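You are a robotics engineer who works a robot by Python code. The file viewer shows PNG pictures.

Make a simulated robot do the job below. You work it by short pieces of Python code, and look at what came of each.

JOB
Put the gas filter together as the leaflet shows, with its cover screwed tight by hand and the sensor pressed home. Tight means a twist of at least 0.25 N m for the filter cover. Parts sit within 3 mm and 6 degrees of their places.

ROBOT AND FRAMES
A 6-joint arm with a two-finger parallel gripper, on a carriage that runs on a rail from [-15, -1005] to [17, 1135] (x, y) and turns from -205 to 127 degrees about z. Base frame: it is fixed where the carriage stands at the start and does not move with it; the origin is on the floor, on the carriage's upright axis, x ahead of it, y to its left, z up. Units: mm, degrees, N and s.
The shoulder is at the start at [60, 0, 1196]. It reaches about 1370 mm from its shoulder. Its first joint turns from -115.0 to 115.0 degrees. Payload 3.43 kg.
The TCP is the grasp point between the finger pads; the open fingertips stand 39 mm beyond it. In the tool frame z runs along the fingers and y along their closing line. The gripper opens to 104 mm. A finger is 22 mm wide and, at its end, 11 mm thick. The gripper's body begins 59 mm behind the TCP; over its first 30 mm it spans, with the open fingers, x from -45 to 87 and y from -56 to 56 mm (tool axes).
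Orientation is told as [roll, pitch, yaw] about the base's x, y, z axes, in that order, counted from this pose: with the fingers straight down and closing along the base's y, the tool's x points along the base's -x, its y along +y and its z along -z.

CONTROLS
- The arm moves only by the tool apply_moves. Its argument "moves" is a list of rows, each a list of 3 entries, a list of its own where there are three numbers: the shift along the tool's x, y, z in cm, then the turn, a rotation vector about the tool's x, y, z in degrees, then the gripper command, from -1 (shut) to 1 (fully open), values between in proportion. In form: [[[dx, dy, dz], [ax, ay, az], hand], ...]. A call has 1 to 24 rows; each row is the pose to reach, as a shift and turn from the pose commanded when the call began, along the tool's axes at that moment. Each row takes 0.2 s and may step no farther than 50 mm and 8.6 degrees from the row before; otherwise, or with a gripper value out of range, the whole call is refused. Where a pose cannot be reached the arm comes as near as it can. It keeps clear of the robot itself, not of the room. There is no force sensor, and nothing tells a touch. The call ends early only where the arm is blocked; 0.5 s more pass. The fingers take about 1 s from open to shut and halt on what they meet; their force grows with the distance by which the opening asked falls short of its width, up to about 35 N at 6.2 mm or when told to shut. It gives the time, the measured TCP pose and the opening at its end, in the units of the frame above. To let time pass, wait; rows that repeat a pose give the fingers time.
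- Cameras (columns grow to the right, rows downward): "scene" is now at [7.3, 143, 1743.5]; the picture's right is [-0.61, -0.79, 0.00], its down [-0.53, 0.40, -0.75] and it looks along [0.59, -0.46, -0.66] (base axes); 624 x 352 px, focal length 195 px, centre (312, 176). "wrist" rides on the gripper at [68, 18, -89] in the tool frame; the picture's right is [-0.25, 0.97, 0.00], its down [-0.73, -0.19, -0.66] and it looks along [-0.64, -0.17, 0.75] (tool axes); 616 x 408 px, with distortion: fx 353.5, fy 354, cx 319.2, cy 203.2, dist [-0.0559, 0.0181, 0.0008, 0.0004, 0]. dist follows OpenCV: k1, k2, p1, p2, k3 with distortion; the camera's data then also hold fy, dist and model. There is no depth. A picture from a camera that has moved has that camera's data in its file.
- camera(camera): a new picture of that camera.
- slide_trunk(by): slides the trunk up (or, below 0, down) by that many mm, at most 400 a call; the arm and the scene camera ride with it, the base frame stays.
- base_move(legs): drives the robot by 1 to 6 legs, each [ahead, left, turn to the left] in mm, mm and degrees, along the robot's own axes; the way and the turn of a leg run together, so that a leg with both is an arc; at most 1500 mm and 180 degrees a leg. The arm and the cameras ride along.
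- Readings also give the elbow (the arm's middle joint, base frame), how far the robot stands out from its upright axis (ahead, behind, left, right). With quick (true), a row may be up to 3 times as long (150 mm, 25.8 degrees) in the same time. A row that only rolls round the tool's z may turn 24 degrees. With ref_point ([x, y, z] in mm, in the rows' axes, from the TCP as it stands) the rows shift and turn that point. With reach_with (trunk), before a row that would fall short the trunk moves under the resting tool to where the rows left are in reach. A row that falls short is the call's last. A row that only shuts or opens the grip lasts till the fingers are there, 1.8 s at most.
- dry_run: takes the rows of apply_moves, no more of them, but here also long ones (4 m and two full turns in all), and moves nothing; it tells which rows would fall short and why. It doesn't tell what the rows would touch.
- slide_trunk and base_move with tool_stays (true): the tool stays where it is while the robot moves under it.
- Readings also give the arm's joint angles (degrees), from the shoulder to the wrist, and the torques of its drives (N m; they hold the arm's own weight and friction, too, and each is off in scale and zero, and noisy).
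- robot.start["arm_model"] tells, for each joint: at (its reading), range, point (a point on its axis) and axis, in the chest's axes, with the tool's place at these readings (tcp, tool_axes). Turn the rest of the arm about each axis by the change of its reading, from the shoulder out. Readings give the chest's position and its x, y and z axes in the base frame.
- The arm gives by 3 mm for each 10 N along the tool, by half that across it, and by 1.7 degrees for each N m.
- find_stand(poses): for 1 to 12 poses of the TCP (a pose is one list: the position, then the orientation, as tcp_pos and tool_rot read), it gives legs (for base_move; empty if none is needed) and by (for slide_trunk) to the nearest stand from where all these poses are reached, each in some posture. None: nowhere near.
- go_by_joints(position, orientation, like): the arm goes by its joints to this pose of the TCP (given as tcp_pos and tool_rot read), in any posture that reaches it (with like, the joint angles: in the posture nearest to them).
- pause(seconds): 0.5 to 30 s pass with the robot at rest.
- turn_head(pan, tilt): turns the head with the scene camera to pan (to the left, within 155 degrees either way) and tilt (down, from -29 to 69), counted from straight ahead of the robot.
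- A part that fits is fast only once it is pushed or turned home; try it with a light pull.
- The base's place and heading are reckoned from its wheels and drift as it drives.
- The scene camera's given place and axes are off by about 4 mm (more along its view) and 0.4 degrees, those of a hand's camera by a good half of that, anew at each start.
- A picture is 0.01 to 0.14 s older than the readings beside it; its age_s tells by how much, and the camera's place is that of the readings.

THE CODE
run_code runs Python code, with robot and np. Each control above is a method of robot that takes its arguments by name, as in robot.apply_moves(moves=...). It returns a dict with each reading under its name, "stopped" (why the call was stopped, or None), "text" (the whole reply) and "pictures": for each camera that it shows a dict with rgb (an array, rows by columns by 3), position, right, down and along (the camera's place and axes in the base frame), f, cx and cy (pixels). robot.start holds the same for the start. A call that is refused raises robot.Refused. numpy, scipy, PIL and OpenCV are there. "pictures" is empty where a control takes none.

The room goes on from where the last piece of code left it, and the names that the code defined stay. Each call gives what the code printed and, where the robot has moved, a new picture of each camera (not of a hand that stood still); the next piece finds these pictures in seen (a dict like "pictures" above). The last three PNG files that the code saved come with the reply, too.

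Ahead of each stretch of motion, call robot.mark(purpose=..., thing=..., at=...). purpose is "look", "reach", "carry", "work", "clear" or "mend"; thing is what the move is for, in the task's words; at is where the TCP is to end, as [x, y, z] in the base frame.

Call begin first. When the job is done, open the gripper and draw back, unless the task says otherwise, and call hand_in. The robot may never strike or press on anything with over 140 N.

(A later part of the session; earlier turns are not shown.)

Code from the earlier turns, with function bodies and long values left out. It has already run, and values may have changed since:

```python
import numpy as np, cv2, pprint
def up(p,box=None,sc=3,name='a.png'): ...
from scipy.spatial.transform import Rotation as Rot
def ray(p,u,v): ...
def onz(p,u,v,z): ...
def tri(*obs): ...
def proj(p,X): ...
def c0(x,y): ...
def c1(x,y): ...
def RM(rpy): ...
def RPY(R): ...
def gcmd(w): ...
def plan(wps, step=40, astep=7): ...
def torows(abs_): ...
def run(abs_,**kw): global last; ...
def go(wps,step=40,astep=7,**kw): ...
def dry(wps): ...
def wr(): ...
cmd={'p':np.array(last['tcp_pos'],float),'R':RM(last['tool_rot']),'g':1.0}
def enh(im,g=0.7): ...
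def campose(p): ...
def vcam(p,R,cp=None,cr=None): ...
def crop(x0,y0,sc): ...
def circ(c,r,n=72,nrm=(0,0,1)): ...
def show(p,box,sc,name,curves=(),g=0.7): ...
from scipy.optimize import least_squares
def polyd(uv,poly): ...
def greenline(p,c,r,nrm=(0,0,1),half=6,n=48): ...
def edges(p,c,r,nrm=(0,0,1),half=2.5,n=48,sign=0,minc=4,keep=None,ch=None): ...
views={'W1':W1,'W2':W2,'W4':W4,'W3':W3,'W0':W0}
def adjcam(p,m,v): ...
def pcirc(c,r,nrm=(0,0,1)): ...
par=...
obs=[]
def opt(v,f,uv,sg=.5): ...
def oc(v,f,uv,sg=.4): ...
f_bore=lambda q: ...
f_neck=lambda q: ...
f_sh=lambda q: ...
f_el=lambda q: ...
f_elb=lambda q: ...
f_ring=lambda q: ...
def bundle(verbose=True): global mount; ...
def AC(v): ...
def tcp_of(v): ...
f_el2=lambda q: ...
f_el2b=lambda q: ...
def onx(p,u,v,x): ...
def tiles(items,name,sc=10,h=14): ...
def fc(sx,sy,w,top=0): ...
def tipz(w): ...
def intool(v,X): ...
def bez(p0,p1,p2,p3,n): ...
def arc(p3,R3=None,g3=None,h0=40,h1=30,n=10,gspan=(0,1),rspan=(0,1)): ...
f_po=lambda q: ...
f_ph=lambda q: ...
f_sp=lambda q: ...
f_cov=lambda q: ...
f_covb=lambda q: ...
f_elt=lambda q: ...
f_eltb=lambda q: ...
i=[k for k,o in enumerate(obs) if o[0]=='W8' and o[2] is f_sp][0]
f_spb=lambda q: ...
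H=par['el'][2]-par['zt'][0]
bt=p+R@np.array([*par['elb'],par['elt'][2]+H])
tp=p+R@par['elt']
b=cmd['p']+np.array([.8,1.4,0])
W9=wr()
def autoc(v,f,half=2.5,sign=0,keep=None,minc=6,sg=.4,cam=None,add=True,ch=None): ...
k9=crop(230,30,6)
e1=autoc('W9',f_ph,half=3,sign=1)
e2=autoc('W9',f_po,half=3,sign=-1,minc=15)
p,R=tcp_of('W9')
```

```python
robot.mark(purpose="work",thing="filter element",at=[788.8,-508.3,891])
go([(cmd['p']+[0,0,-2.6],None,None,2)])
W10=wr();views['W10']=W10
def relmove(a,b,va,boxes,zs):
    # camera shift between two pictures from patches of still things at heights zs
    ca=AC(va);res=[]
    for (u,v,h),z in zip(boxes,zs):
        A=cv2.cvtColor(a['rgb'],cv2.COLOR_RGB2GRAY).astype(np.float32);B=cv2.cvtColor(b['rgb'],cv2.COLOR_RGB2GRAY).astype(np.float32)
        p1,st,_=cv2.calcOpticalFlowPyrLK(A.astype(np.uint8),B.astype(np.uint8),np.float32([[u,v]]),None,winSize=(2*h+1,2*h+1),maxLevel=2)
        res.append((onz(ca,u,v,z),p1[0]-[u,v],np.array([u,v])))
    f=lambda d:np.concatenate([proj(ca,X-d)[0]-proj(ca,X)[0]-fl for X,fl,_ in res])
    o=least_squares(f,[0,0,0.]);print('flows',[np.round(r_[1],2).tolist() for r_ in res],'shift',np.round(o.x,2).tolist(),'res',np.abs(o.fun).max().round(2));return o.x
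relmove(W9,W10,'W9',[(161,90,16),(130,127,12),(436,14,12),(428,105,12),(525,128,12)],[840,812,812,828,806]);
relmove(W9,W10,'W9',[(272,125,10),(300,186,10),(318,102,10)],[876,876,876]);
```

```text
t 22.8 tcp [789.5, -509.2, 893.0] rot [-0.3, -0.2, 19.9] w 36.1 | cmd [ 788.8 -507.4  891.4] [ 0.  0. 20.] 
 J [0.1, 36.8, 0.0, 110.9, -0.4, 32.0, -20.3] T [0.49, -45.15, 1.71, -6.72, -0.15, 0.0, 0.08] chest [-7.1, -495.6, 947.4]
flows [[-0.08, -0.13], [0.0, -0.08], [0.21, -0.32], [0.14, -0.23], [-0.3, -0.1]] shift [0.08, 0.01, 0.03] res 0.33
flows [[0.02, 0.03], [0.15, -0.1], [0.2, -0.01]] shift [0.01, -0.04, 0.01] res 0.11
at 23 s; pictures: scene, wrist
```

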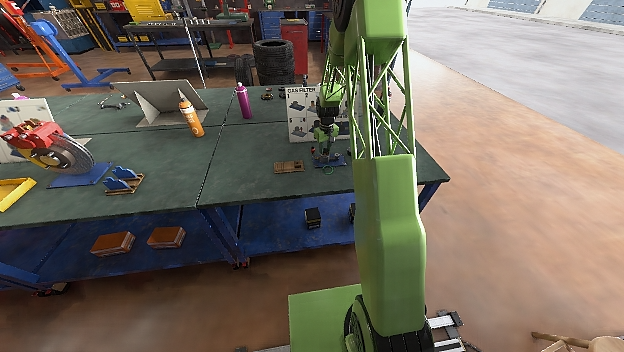

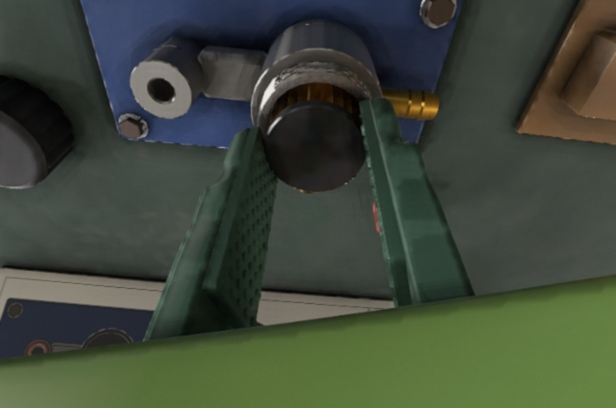

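```python
robot.mark(purpose="clear",thing="filter element",at=[788,-508,925])
b=cmd['p'].copy()
go([(b+[0,0,3.5],None,gcmd(36),1),(b+[0,0,4.5],None,gcmd(43),1),(b+[0,0,7],None,gcmd(50),1),(b+[0,0,18],None,gcmd(56),1),(b+[-2,0,34],None,gcmd(61),1)])
W11=wr();views['W11']=W11
show(AC('W11'),(330,100,450,260),7,'b.png')
nrm=np.array([*par['rnrm'],1.]);nrm/=np.linalg.norm(nrm)
Rg=RM([-0.3,-9.4,0]);print(Rg[:,2],-nrm)
off=np.array([-0.3,-0.7,-2.])
gr=par['ring']-Rg[:,2]*27.3
pre=gr-Rg[:,2]*20
robot.mark(purpose="reach",thing="O-ring",at=pre.round().tolist())
pts,t=bez(cmd['p'],cmd['p']+[-45,0,14],pre-off-Rg[:,2]*60,pre-off,8)
rv=Rot.from_matrix(cmd['R'].T@Rg).as_rotvec()
pl=[(p,cmd['R']@Rot.from_rotvec(rv*min(1,(i+1)/7)).as_matrix(),gcmd(61)) for i,p in enumerate(pts)]
print(np.array(pts))
d=robot.dry_run(moves=torows(pl));print(d['text'])
if 'every row' in d['text']:
    run(pl);W12=wr();views['W12']=W12
    show(AC('W12'),(220,10,430,200),6,'a.png',[f_ring(par)])
```

```text
t 24.3 tcp [786.0, -508.9, 922.9] rot [-0.2, 0.1, 19.8] w 61.2 | cmd [ 786.8 -507.4  925.4] [ 0.  0. 20.] 
 J [0.1, 34.7, 0.0, 110.2, -0.4, 35.1, -20.3] T [0.76, -53.3, 1.41, -9.36, 0.05, 0.14, 0.1] chest [-6.5, -495.6, 947.1]
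[ 0.2 -0.  -1. ] [ 0.2 -0.  -1. ]
[[ 776.6 -507.5  927.9]
 [ 761.3 -507.7  929.4]
 [ 743.7 -508.3  926.8]
 [ 727.3 -509.2  918.6]
 [ 715.1 -510.   904.8]
 [ 708.7 -510.7  887.3]
 [ 707.5 -511.   869.8]
 [ 708.9 -511.1  856.9]]
every row is in reach
t 26.3 tcp [709.0, -513.3, 855.1] rot [-0.5, -9.3, -0.2] w 61.2 | cmd [ 708.9 -511.1  856.9] [-0.3 -9.4  0. ] 
 J [0.6, 34.6, 0.0, 126.7, -1.1, 9.4, 0.0] T [0.66, -47.94, 1.64, -5.23, -0.05, -0.23, 0.14] chest [-6.8, -495.6, 947.2]
at 26 s; pictures: scene, wrist, b.png, a.png
```

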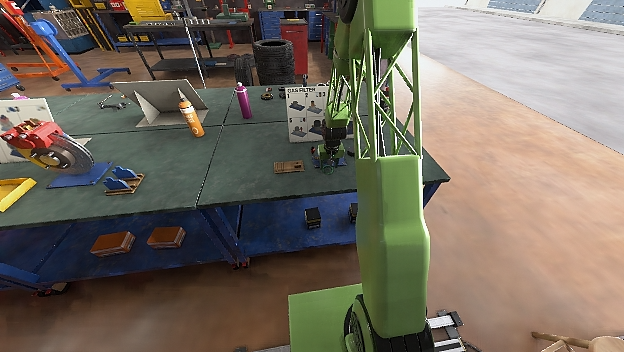

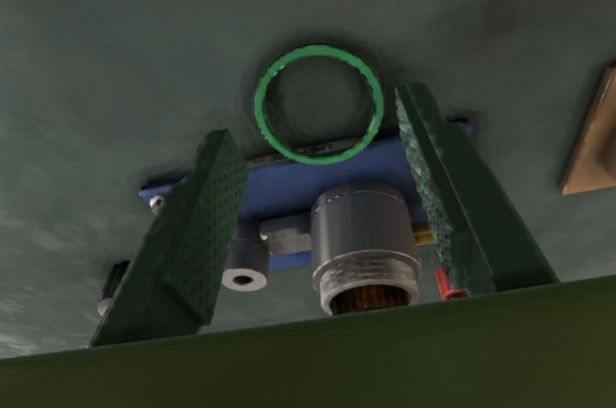

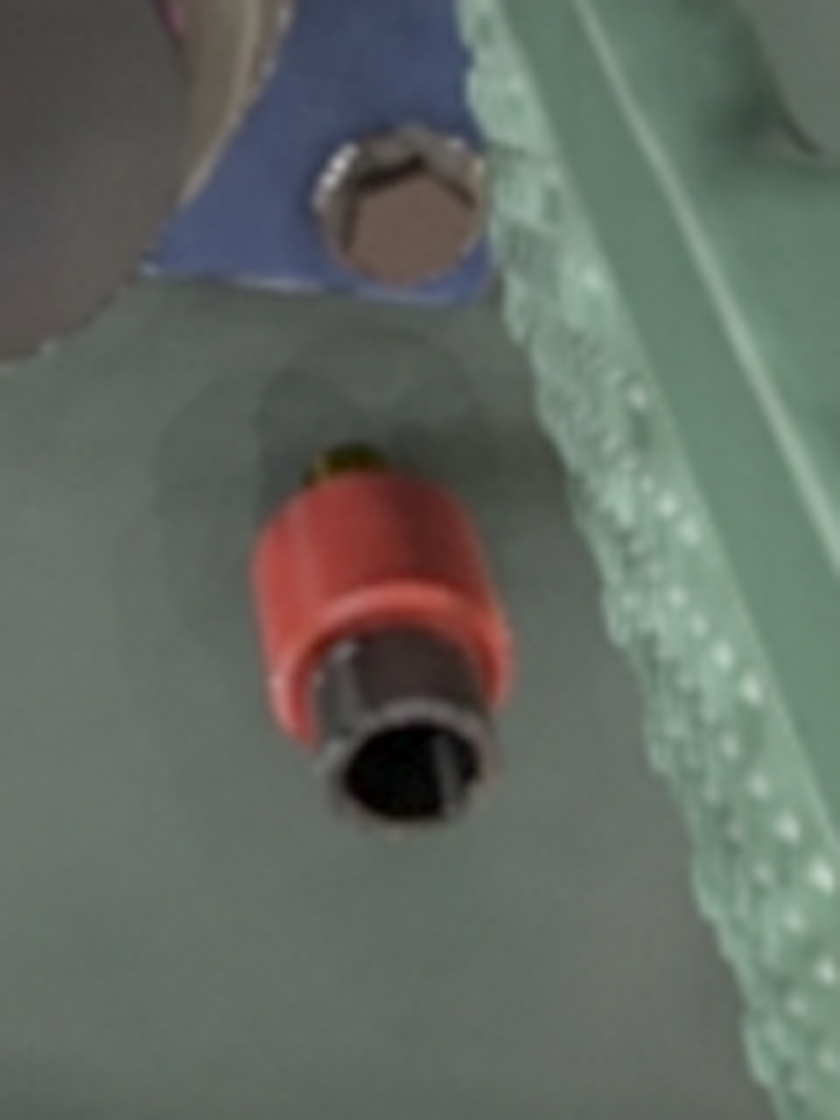

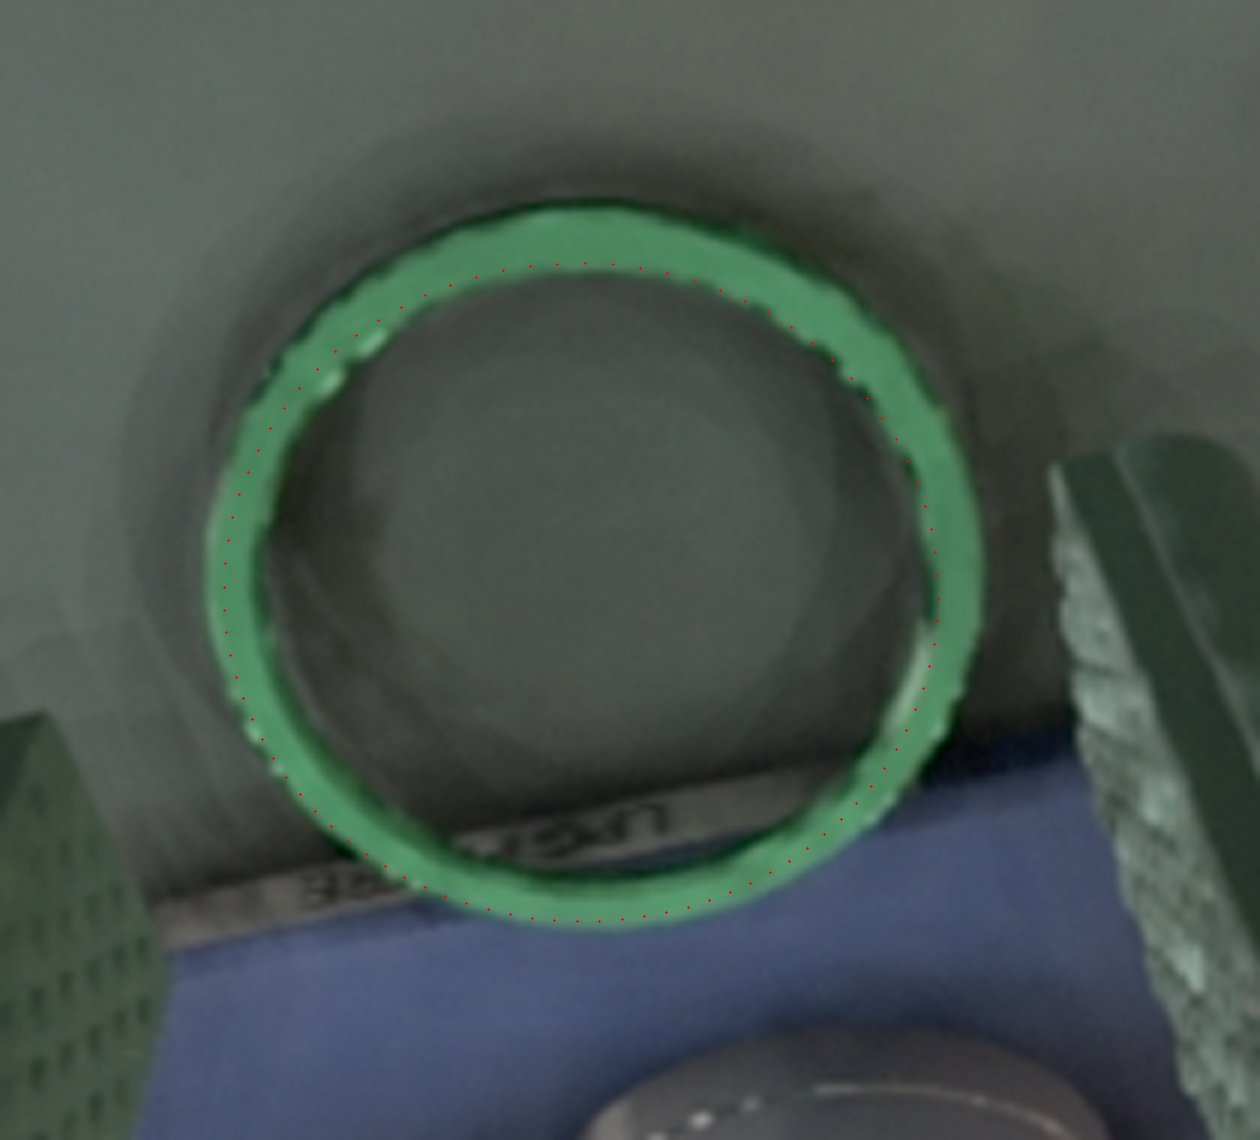

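```python
show(AC('W12'),(210,170,470,325),5,'a.png',[f_sh(par),f_neck(par),f_bore(par),f_po(par)])
show(AC('W11'),(130,0,470,200),4,'b.png',[f_sh(par),f_neck(par),f_bore(par),f_po(par)])
show(AC('W12'),(300,235,430,325),10,'c.png')
```

```text
at 26 s; pictures: a.png, b.png, c.png
```

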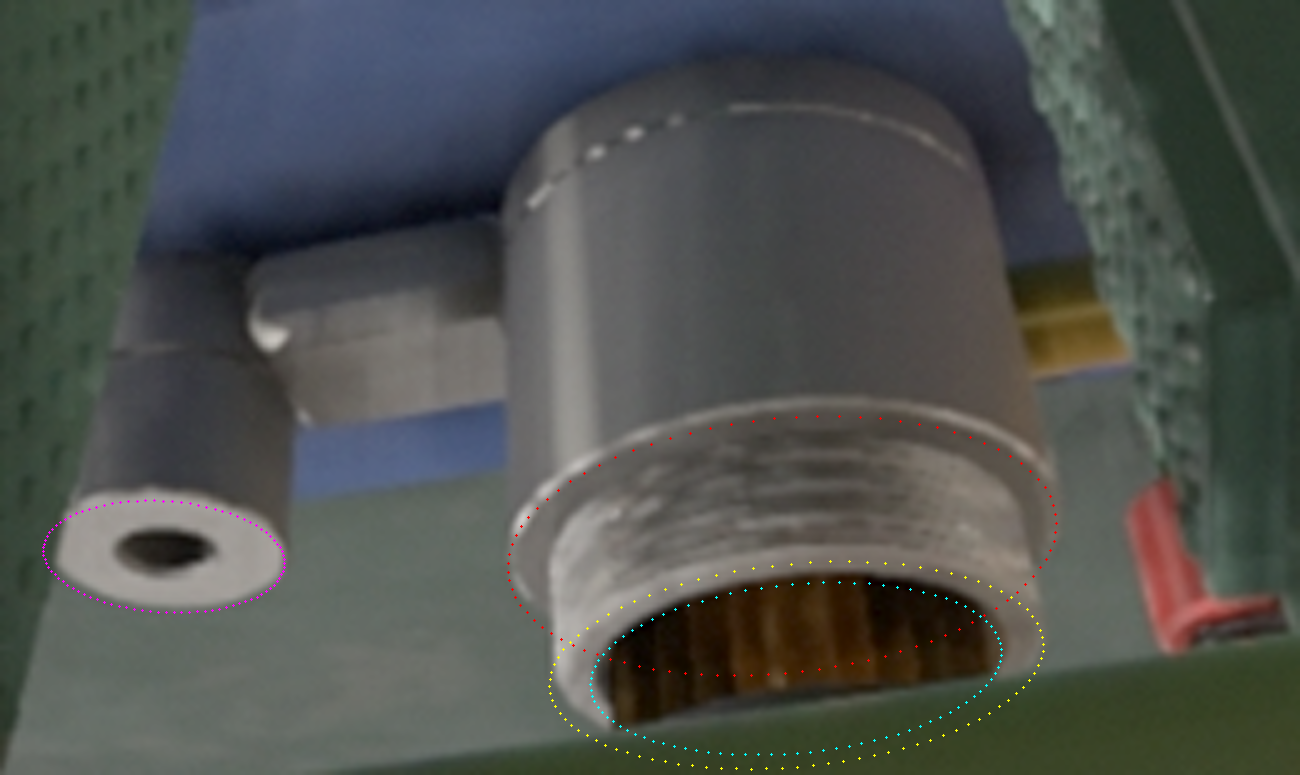

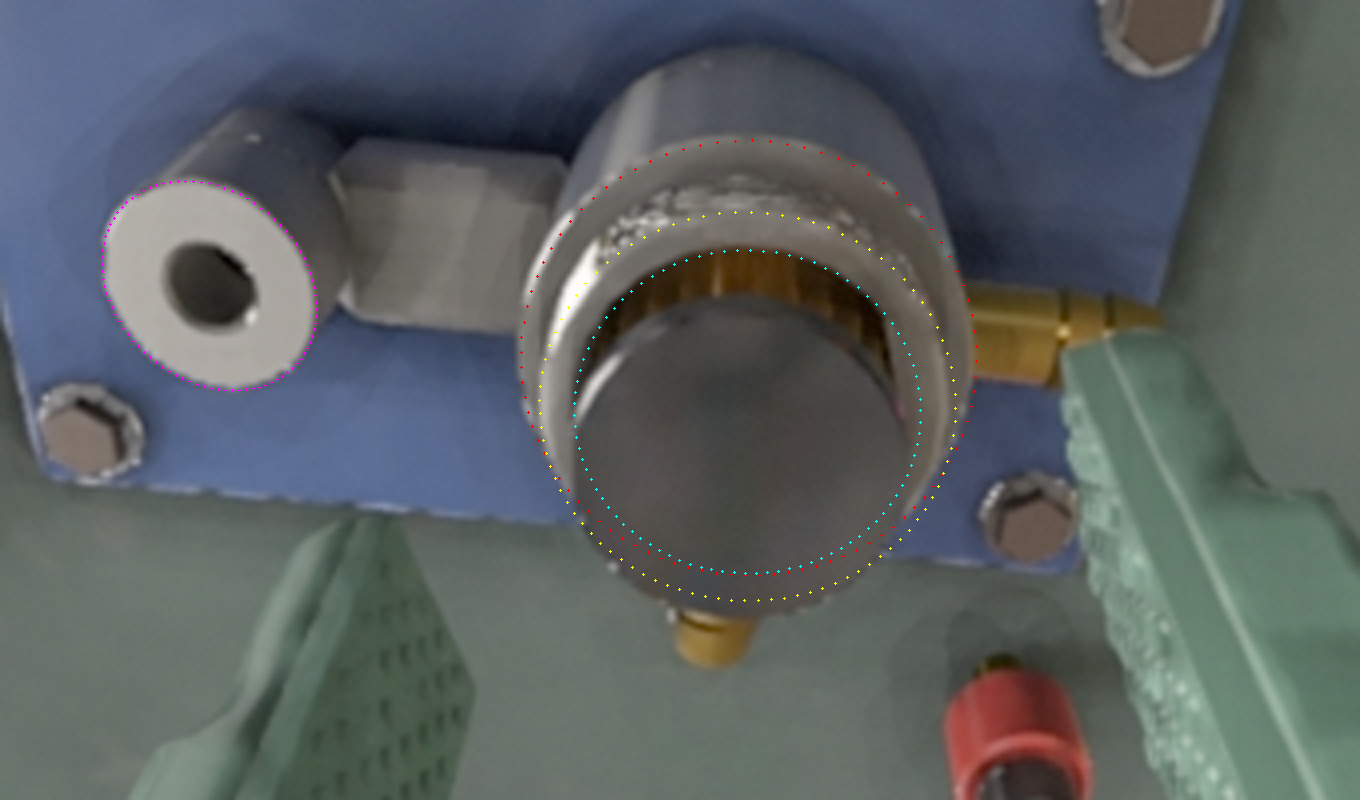

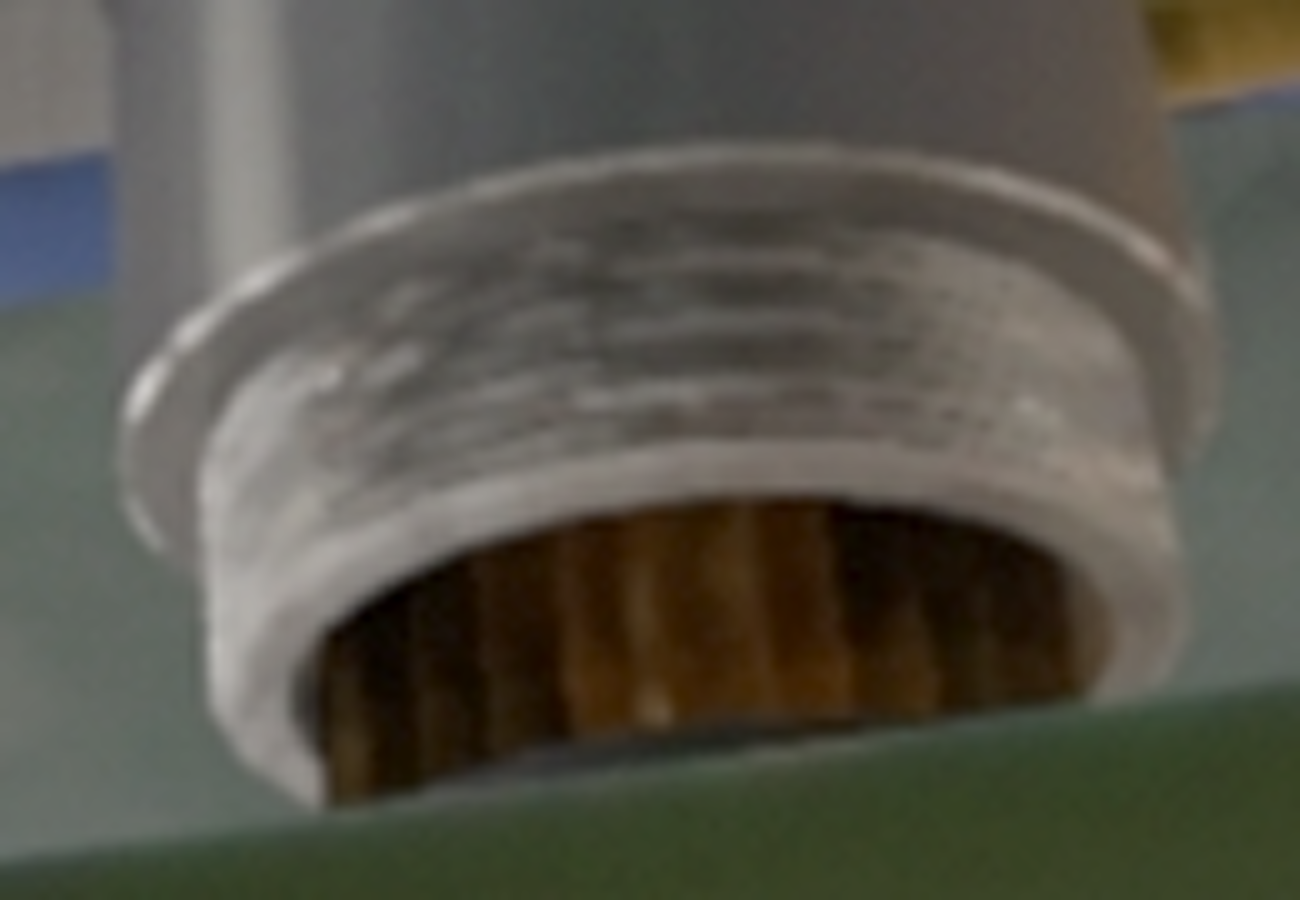

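```python
kc=crop(300,235,10);ka=crop(210,170,5);kb=crop(130,0,4)
oc('W12',f_sh,[kc(*q) for q in[(122,460),(145,385),(195,328),(270,275),(400,214),(560,170),(740,151),(900,162),(1010,186),(1130,245),(1195,305),(1222,390),(135,520)]],.5)
oc('W12',f_bore,[kc(*q) for q in[(292,690),(325,632),(400,580),(500,540),(620,510),(760,496),(900,503),(1010,535),(1080,575),(1113,640)]],.5)
oc('W12',f_neck,[kc(*q) for q in[(208,690),(245,765),(320,550),(450,494),(600,456),(760,440),(900,445),(1185,620),(1160,680)]],.5)
f_nb=lambda q:pcirc([*q['ax'],q['zsh'][0]],q['rn'][0])
oc('W12',f_nb,[kc(*q) for q in[(198,470),(225,400),(280,350),(920,235),(1020,262),(1100,315),(1145,380)]],.6)
opt('W12',lambda q:q['port'],ka(165,551),.4)
oc('W12',f_po,[ka(*q) for q in[(80,503),(150,488),(230,500),(288,555),(260,595),(190,608),(110,598)]],.5)
e=greenline(AC('W12'),par['ring']+[-1,.5,0],24.8,(*par['rnrm'],1),half=10)
oc('W12',f_ring,e,.3)
opt('W11',lambda q:q['port'],kb(210,287),.4)
autoc('W11',f_po,half=3,sign=-1,minc=15)
par['bfl']=[825.,-459.]
opt('W11',lambda q:[q['bfr'][0],q['bfr'][1],q['zb'][0]],kb(79,439),.5)
opt('W11',lambda q:[q['bfl'][0],q['bfl'][1],q['zb'][0]],kb(1030,528),.5)
oc('W11',f_sh,[kb(*q) for q in[(517,350),(535,270),(570,212),(650,157),(750,137),(850,162),(925,222),(973,360),(535,440)]],.5)
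oc('W11',f_bore,[kb(*q) for q in[(590,332),(640,280),(700,253),(760,247),(820,265),(870,303)]],.5)
bundle()
for v in('W11','W12'): p,R=tcp_of(v);print(p,RPY(R))
print('ring in tool',intool('W12',par['ring']),R.T@np.array([*par['rnrm'],1]))
kr=crop(220,10,6)
c=AC('W12');n_=np.array([*par['rnrm'],1.])
def onplane(c,u,v,p0,n):
    o,d=ray(c,u,v);return o+d*((p0-o)@n)/(d@n)
for q in[(206,575),(262,575),(985,580),(932,580)]: print(np.linalg.norm(onplane(c,*kr(*q),par['ring'],n_)-par['ring']))
```

```text
res W2 p [372.9 268.9] 0.72
  res W2 c [351. 225.] 0.8
  res T p [173.2 278.2] 1.5
  res W9 c [155.3  77.8] 0.73
  res W12 c [320.4 303.6] 0.71
  res W12 c [319.4 281.6] 0.72
  res W12 c [225.6 270.2] 0.76
mount [-2.61  0.78  0.72  0.08  0.14  0.09] [0.26 0.17 0.67 0.05 0.07 0.06]
T [ 0. -0. -0.  0.  0.  0.]; W0 [ 1.65 -1.12  0.28 -0.04 -0.04  0.07]; W1 [-0.07  0.26  0.26  0.04 -0.02  0.06]; W11 [-0.29  0.45  0.56 -0.02 -0.01 -0.03]; W12 [ 0.85 -0.77  0.37 -0.05  0.02  0.03]; W2 [-0.09 -0.06  0.55 -0.02 -0.03 -0.  ]; W4 [ 0.27  0.4  -0.24 -0.01 -0.    0.01]; W5 [-0.88  0.83 -0.57  0.14  0.14 -0.12]; W6 [ 0.22 -0.33 -0.    0.05 -0.08  0.04]; W8 [ 0.58 -0.12 -1.23  0.02  0.03  0.  ]; W9 [-0.67 -0.63 -0.01  0.01  0.01  0.05]; 
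bnr [ 748.68 -606.44  810.  ] +- [  0.72   0.46 200.  ]
bfr [ 822.82 -607.66  810.  ] +- [  0.74   0.48 200.  ]
bnl [ 751.44 -458.36  810.  ] +- [  0.78   0.66 200.  ]
zb [812.95] +- [0.97]
port [ 786.6  -573.86  840.56] +- [0.57 0.37 0.83]
ax [ 787.82 -507.99] +- [0.55 0.35]
zsp [852.49] +- [0.85]
zrim [862.65] +- [0.8]
zsh [850.87] +- [0.81]
rb [19.12] +- [0.09]
rn [22.94] +- [0.1]
rs [26.8] +- [0.1]
el [ 672.6  -615.64  860.42] +- [0.49 0.36 0.83]
rel [17.76] +- [0.07]
zt [800.44] +- [0.94]
ring [ 716.42 -511.64  807.38] +- [0.48 0.34 0.85]
rr [24.98] +- [0.08]
rnrm [-0.16  0.01] +- [0.01 0.01]
fa [10.86] +- [0.07]
fd [1.17] +- [0.16]
fz [39.02] +- [0.49]
el2 [ 637.6  -557.29] +- [0.44 0.34]
fk [0.36] +- [0.]
fL [69.7] +- [0.31]
rp [12.81] +- [0.06]
rh [5.6] +- [0.05]
rsp [5.67] +- [0.19]
cov [ 831.08 -677.14] +- [0.76 0.61]
zc [827.77] +- [0.92]
rc [28.16] +- [0.27]
elt [ 0.6   0.34 16.74] +- [0.44 0.18 0.88]
elb [0.41 1.3 ] +- [0.37 0.18]
zfl [817.43] +- [1.36]
bfl [ 825.19 -460.1 ] +- [0.8  0.61]
[ 786.1 -507.8  922.4] [-0.2  0.2 19.7]
[ 708.8 -512.7  855.6] [-0.5 -9.4 -0.4]
ring in tool [ 0.4  1.5 48.8] [-0. -0. -1.]
27.1114497464672
23.225963059192292
27.130306250821214
23.452446615451624
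at 26 s; pictures: none, as the robot has not moved
```

```python
def tl(d): return cmd['p']+cmd['R']@np.array(d,float)
robot.mark(purpose="reach",thing="O-ring",at=(tl([.4,1.5,21.6])+off).round().tolist())
go([(tl([.3,1.2,8]),None,None,1),(tl([.4,1.5,16]),None,None,1),(tl([.4,1.5,20]),None,None,1),(tl([.4,1.5,21.6]),None,None,1)])
W13=wr();views['W13']=W13
TT=AC('T')
def ringfit(pic,x0,keep=None,half=8,fixz=None):
    c=dict(AC('T'));c['rgb']=pic['rgb']
    x0=np.array(x0,float)
    for it in range(2):
        e=greenline(c,x0[:3],25,(x0[3],x0[4],1),half=half,n=72)
        if keep is not None: e=e[[keep(q) for q in e]]
        o=least_squares(lambda x:polyd(e,proj(c,circ(x[:3],par['rr'][0],90,(x[3],x[4],1)))),x0+[0,0,0,1e-3,1e-3],loss='soft_l1',f_scale=.4,x_scale=[1,1,1,.02,.02]);x0=o.x
    print('ring in tool',np.round(x0[:3],2).tolist(),'tilt',np.degrees(x0[3:]).round(2).tolist(),'rms',np.sqrt((o.fun**2).mean()).round(2),len(e));return x0,e
x,e=ringfit(W13,[0,0,27.2,0,0],keep=lambda q:255<q[0]<385)
c=dict(TT);c['rgb']=W13['rgb']
show(c,(200,40,440,220),5,'a.png',[circ(x[:3],25,90,(x[3],x[4],1)),e])
```

```text
t 27.4 tcp [711.3, -510.2, 833.6] rot [-0.5, -9.3, -0.2] w 61.2 | cmd [ 712.  -509.8  835.6] [-0.3 -9.4  0. ] 
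 J [0.4, 36.6, 0.0, 126.8, -1.8, 7.2, 0.9] T [1.16, -49.36, 2.24, -5.69, -0.07, -0.16, 0.2] chest [-6.7, -495.6, 947.2]
ring in tool [0.43, -1.58, 25.27] tilt [0.66, 1.02] rms 0.6 58
at 27 s; pictures: scene, wrist, a.png
```

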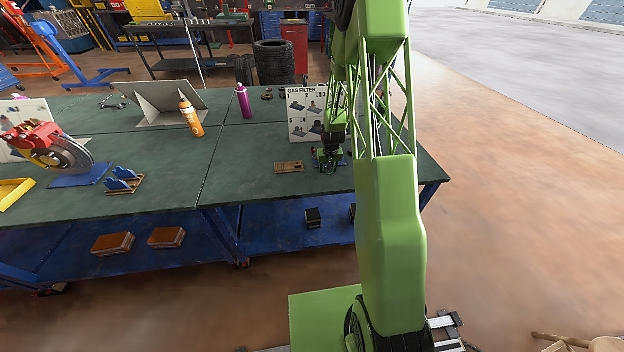

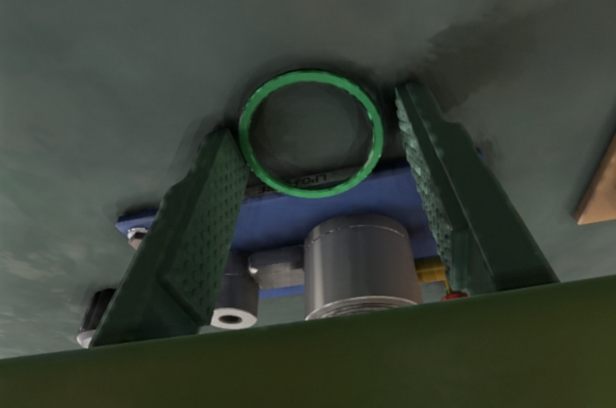

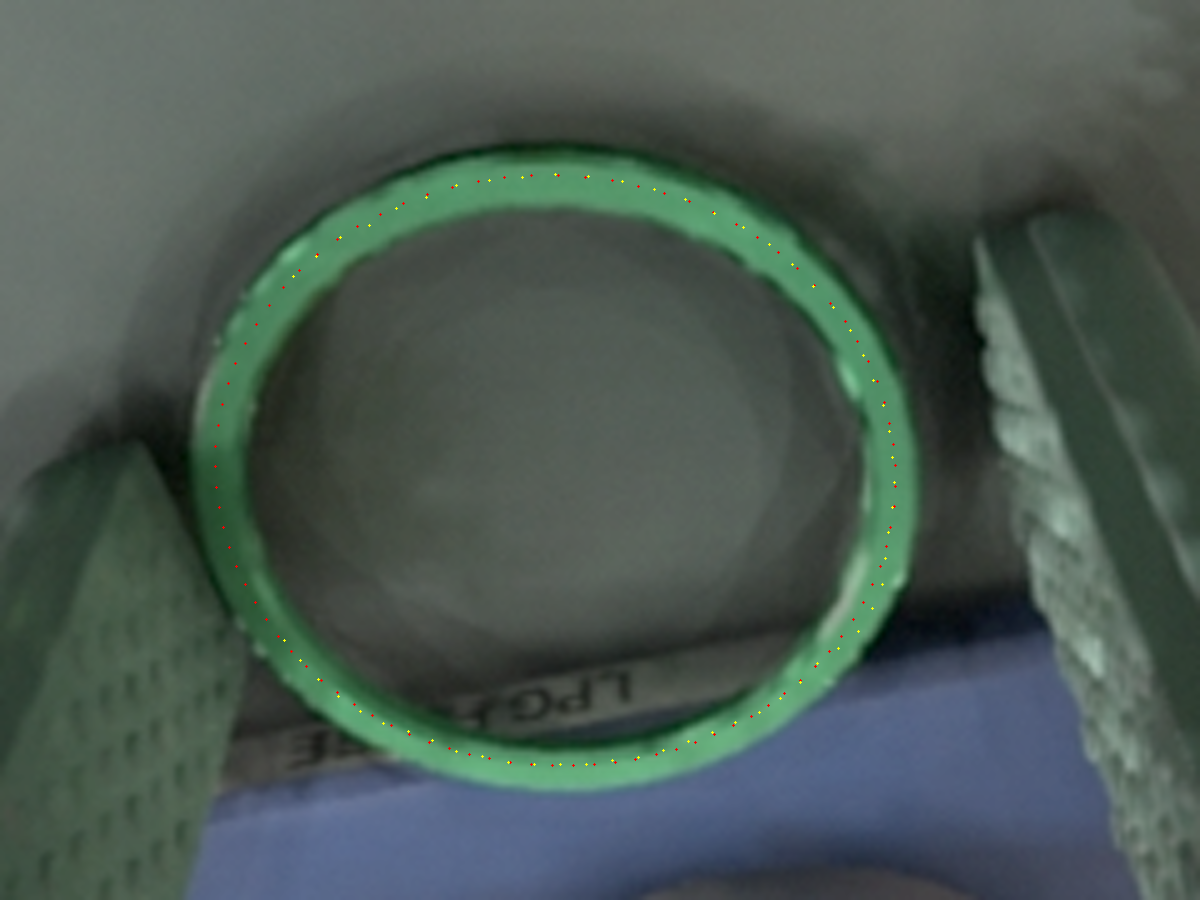

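```python
oc('W13',f_ring,e,.3)
bundle(False)
e1=autoc('W13',f_sh,half=3,keep=lambda q:q[1]<312 and 310<q[0]<415,add=False)
show(AC('W13'),(200,205,440,340),5,'a.png',[f_sh(par),f_po(par),[par['port']]])
print('ring in tool',intool('W13',par['ring']),tcp_of('W13')[0],par['rr'],par['ring'])
```

```text
ring in tool [ 0.2 -1.5 25.8] [ 712.1 -510.   833.1] [25.] [ 716.2 -511.8  807.7]
at 27 s; pictures: a.png
```

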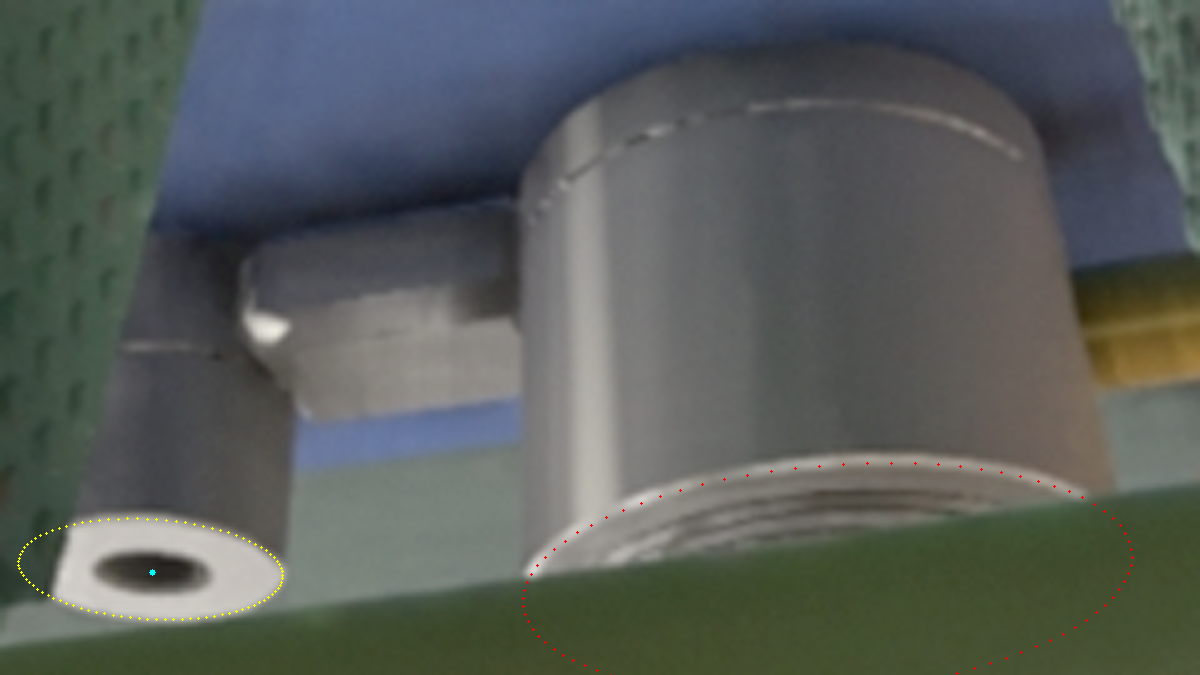

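```python
robot.mark(purpose="reach",thing="O-ring",at=[712,-511,834])
go([(tl([.2,-1.0,-.8]),None,gcmd(57),1),(None,None,gcmd(54),1),(None,None,gcmd(51),1),(None,None,None,1)])
W14=wr();views['W14']=W14
x,e=ringfit(W14,[0,0,26.5,0,0],keep=lambda q:260<q[0]<378)
c=dict(AC('T'));c['rgb']=W14['rgb']
show(c,(200,40,440,220),5,'a.png',[circ(x[:3],25,90,(x[3],x[4],1)),e])
```

```text
t 28.4 tcp [711.7, -511.2, 834.4] rot [-0.5, -9.3, -0.2] w 52.9 | cmd [ 711.7 -510.8  836.3] [-0.3 -9.4  0. ] 
 J [0.5, 36.5, 0.0, 126.8, -1.6, 7.3, 0.7] T [0.54, -49.57, 1.69, -5.05, -0.01, -0.19, 0.07] chest [-6.7, -495.6, 947.2]
ring in tool [0.03, 0.52, 26.41] tilt [0.7, 0.14] rms 0.56 48
at 28 s; pictures: scene, wrist, a.png
```

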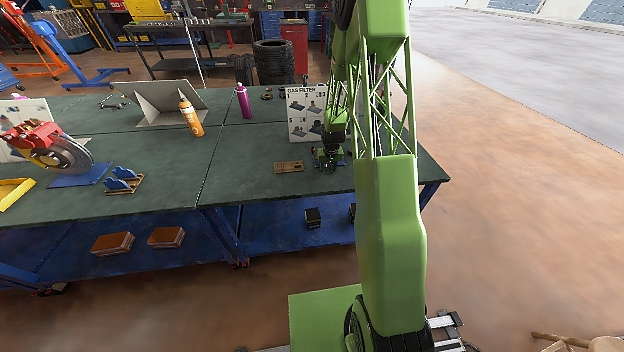

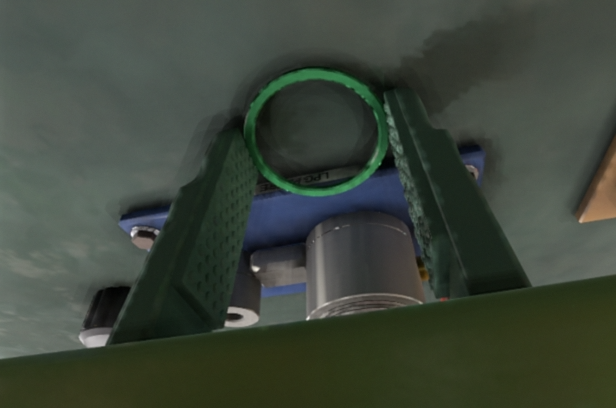

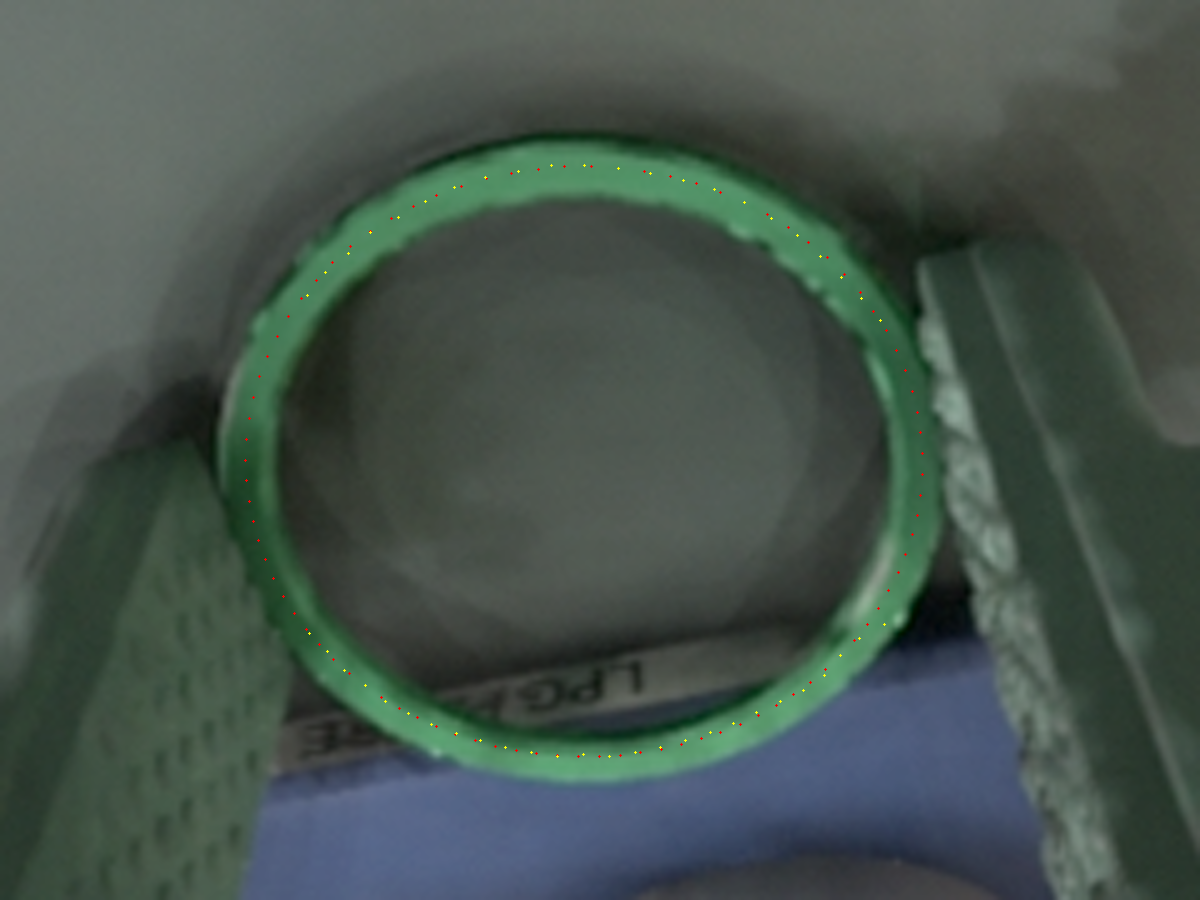

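```python
off=np.array([-0.2,-0.9,-2.2])
tg=np.array([787.8,-508.4,896.5])-off
robot.mark(purpose="carry",thing="O-ring",at=[788,-508,896])
p0=cmd['p'].copy()
pts=[p0+[-1,0,6],p0+[-2,0,22],p0+[-1,.3,45],p0+[4,.6,68],p0+[16,1.2,86],[748,-508.8,929],[767,-508.1,930],[781,-507.7,926],[tg[0]-1,tg[1],918],[tg[0],tg[1],910],[tg[0],tg[1],903],tg]
R1=RM([0.2,0,0]);rv=Rot.from_matrix(cmd['R'].T@R1).as_rotvec()
pl=[(np.array(p,float),cmd['R']@Rot.from_rotvec(rv*np.clip((i-1)/6,0,1)).as_matrix(),cmd['g']) for i,p in enumerate(pts)]
run(pl)
W15=wr();views['W15']=W15
x,e=ringfit(W15,[0,0,26.5,0,0],keep=lambda q:260<q[0]<378)
show(AC('W15'),(210,10,430,215),6,'a.png',[proj(AC('T'),circ(x[:3],25,90,(x[3],x[4],1))),f_sh(par),f_bore(par),pcirc([*par['ax'],876],17.75)])
```

```text
t 31.1 tcp [787.1, -507.7, 895.6] rot [0.1, -0.2, -0.3] w 52.9 | cmd [ 788.  -507.5  898.7] [0.2 0.  0. ] 
 J [0.2, 36.5, 0.0, 111.0, 0.1, 32.4, -0.8] T [0.71, -53.28, 2.12, -8.44, 0.07, -0.01, 0.13] chest [-6.6, -495.6, 947.2]
ring in tool [-0.46, 0.34, 27.17] tilt [-2.46, -0.34] rms 0.48 50
at 31 s; pictures: scene, wrist, a.png
```

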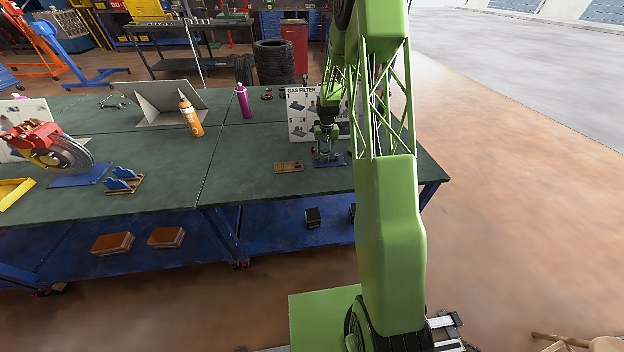

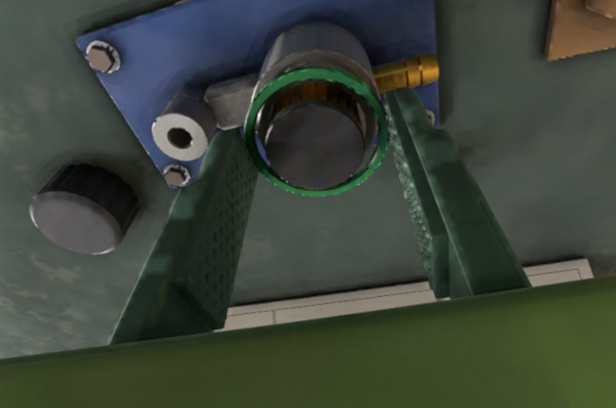

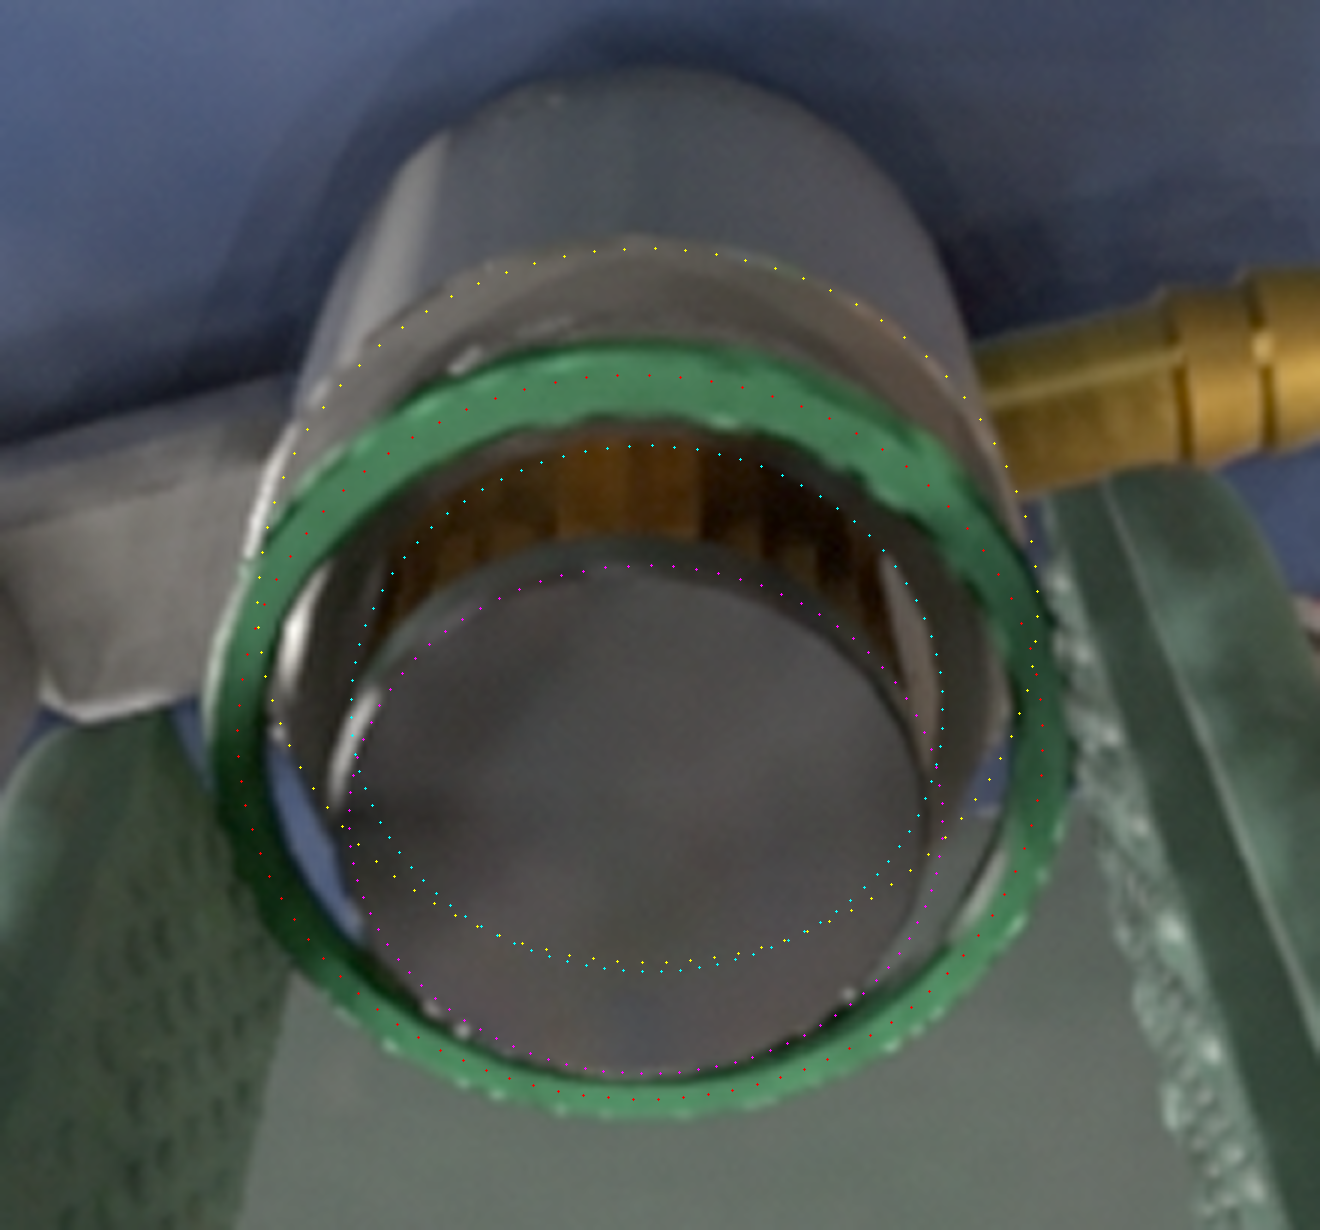

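```python
k=crop(210,10,6)
oc('W15',f_sh,[k(*q) for q in[(258,520),(285,445),(320,392),(400,315),(490,265),(570,247),(650,237),(730,250),(790,268),(860,300),(930,357),(985,430)]],.5)
oc('W15',f_bore,[k(*q) for q in[(400,535),(450,490),(520,455),(580,437),(650,432),(700,437)]],.7)
bundle(False)
e1=autoc('W15',f_po,half=3,sign=-1,minc=15);e2=autoc('W15',f_ph,half=3,sign=1,minc=15)
bundle(False)
bp=lambda k_:[[*par[k_][:2],par['zb'][0]]]
show(AC('W15'),(75,30,235,200),6,'a.png',[e1,e2,f_po(par),bp('bfr'),bp('bnr')])
p,R=tcp_of('W15');print(p,RPY(R),'ring',p+R@x[:3],'nrm',np.degrees(R@np.array([x[3],x[4],1]))[:2],'axis',par['ax'],par['zrim'],par['zsh'])
c=dict(AC('T'));c['rgb']=W15['rgb']
show(c,(235,55,400,205),8,'b.png',[circ(x[:3],23.1,90,(x[3],x[4],1)),circ(x[:3],27,90,(x[3],x[4],1)),e])
```

```text
[ 787.4 -508.5  895.6] [ 0.1 -0.1 -0.4] ring [ 787.9 -508.2  868.5] nrm [ 2.5 -0.3] axis [ 787.3 -508.1] [863.] [851.2]
at 31 s; pictures: a.png, b.png
```

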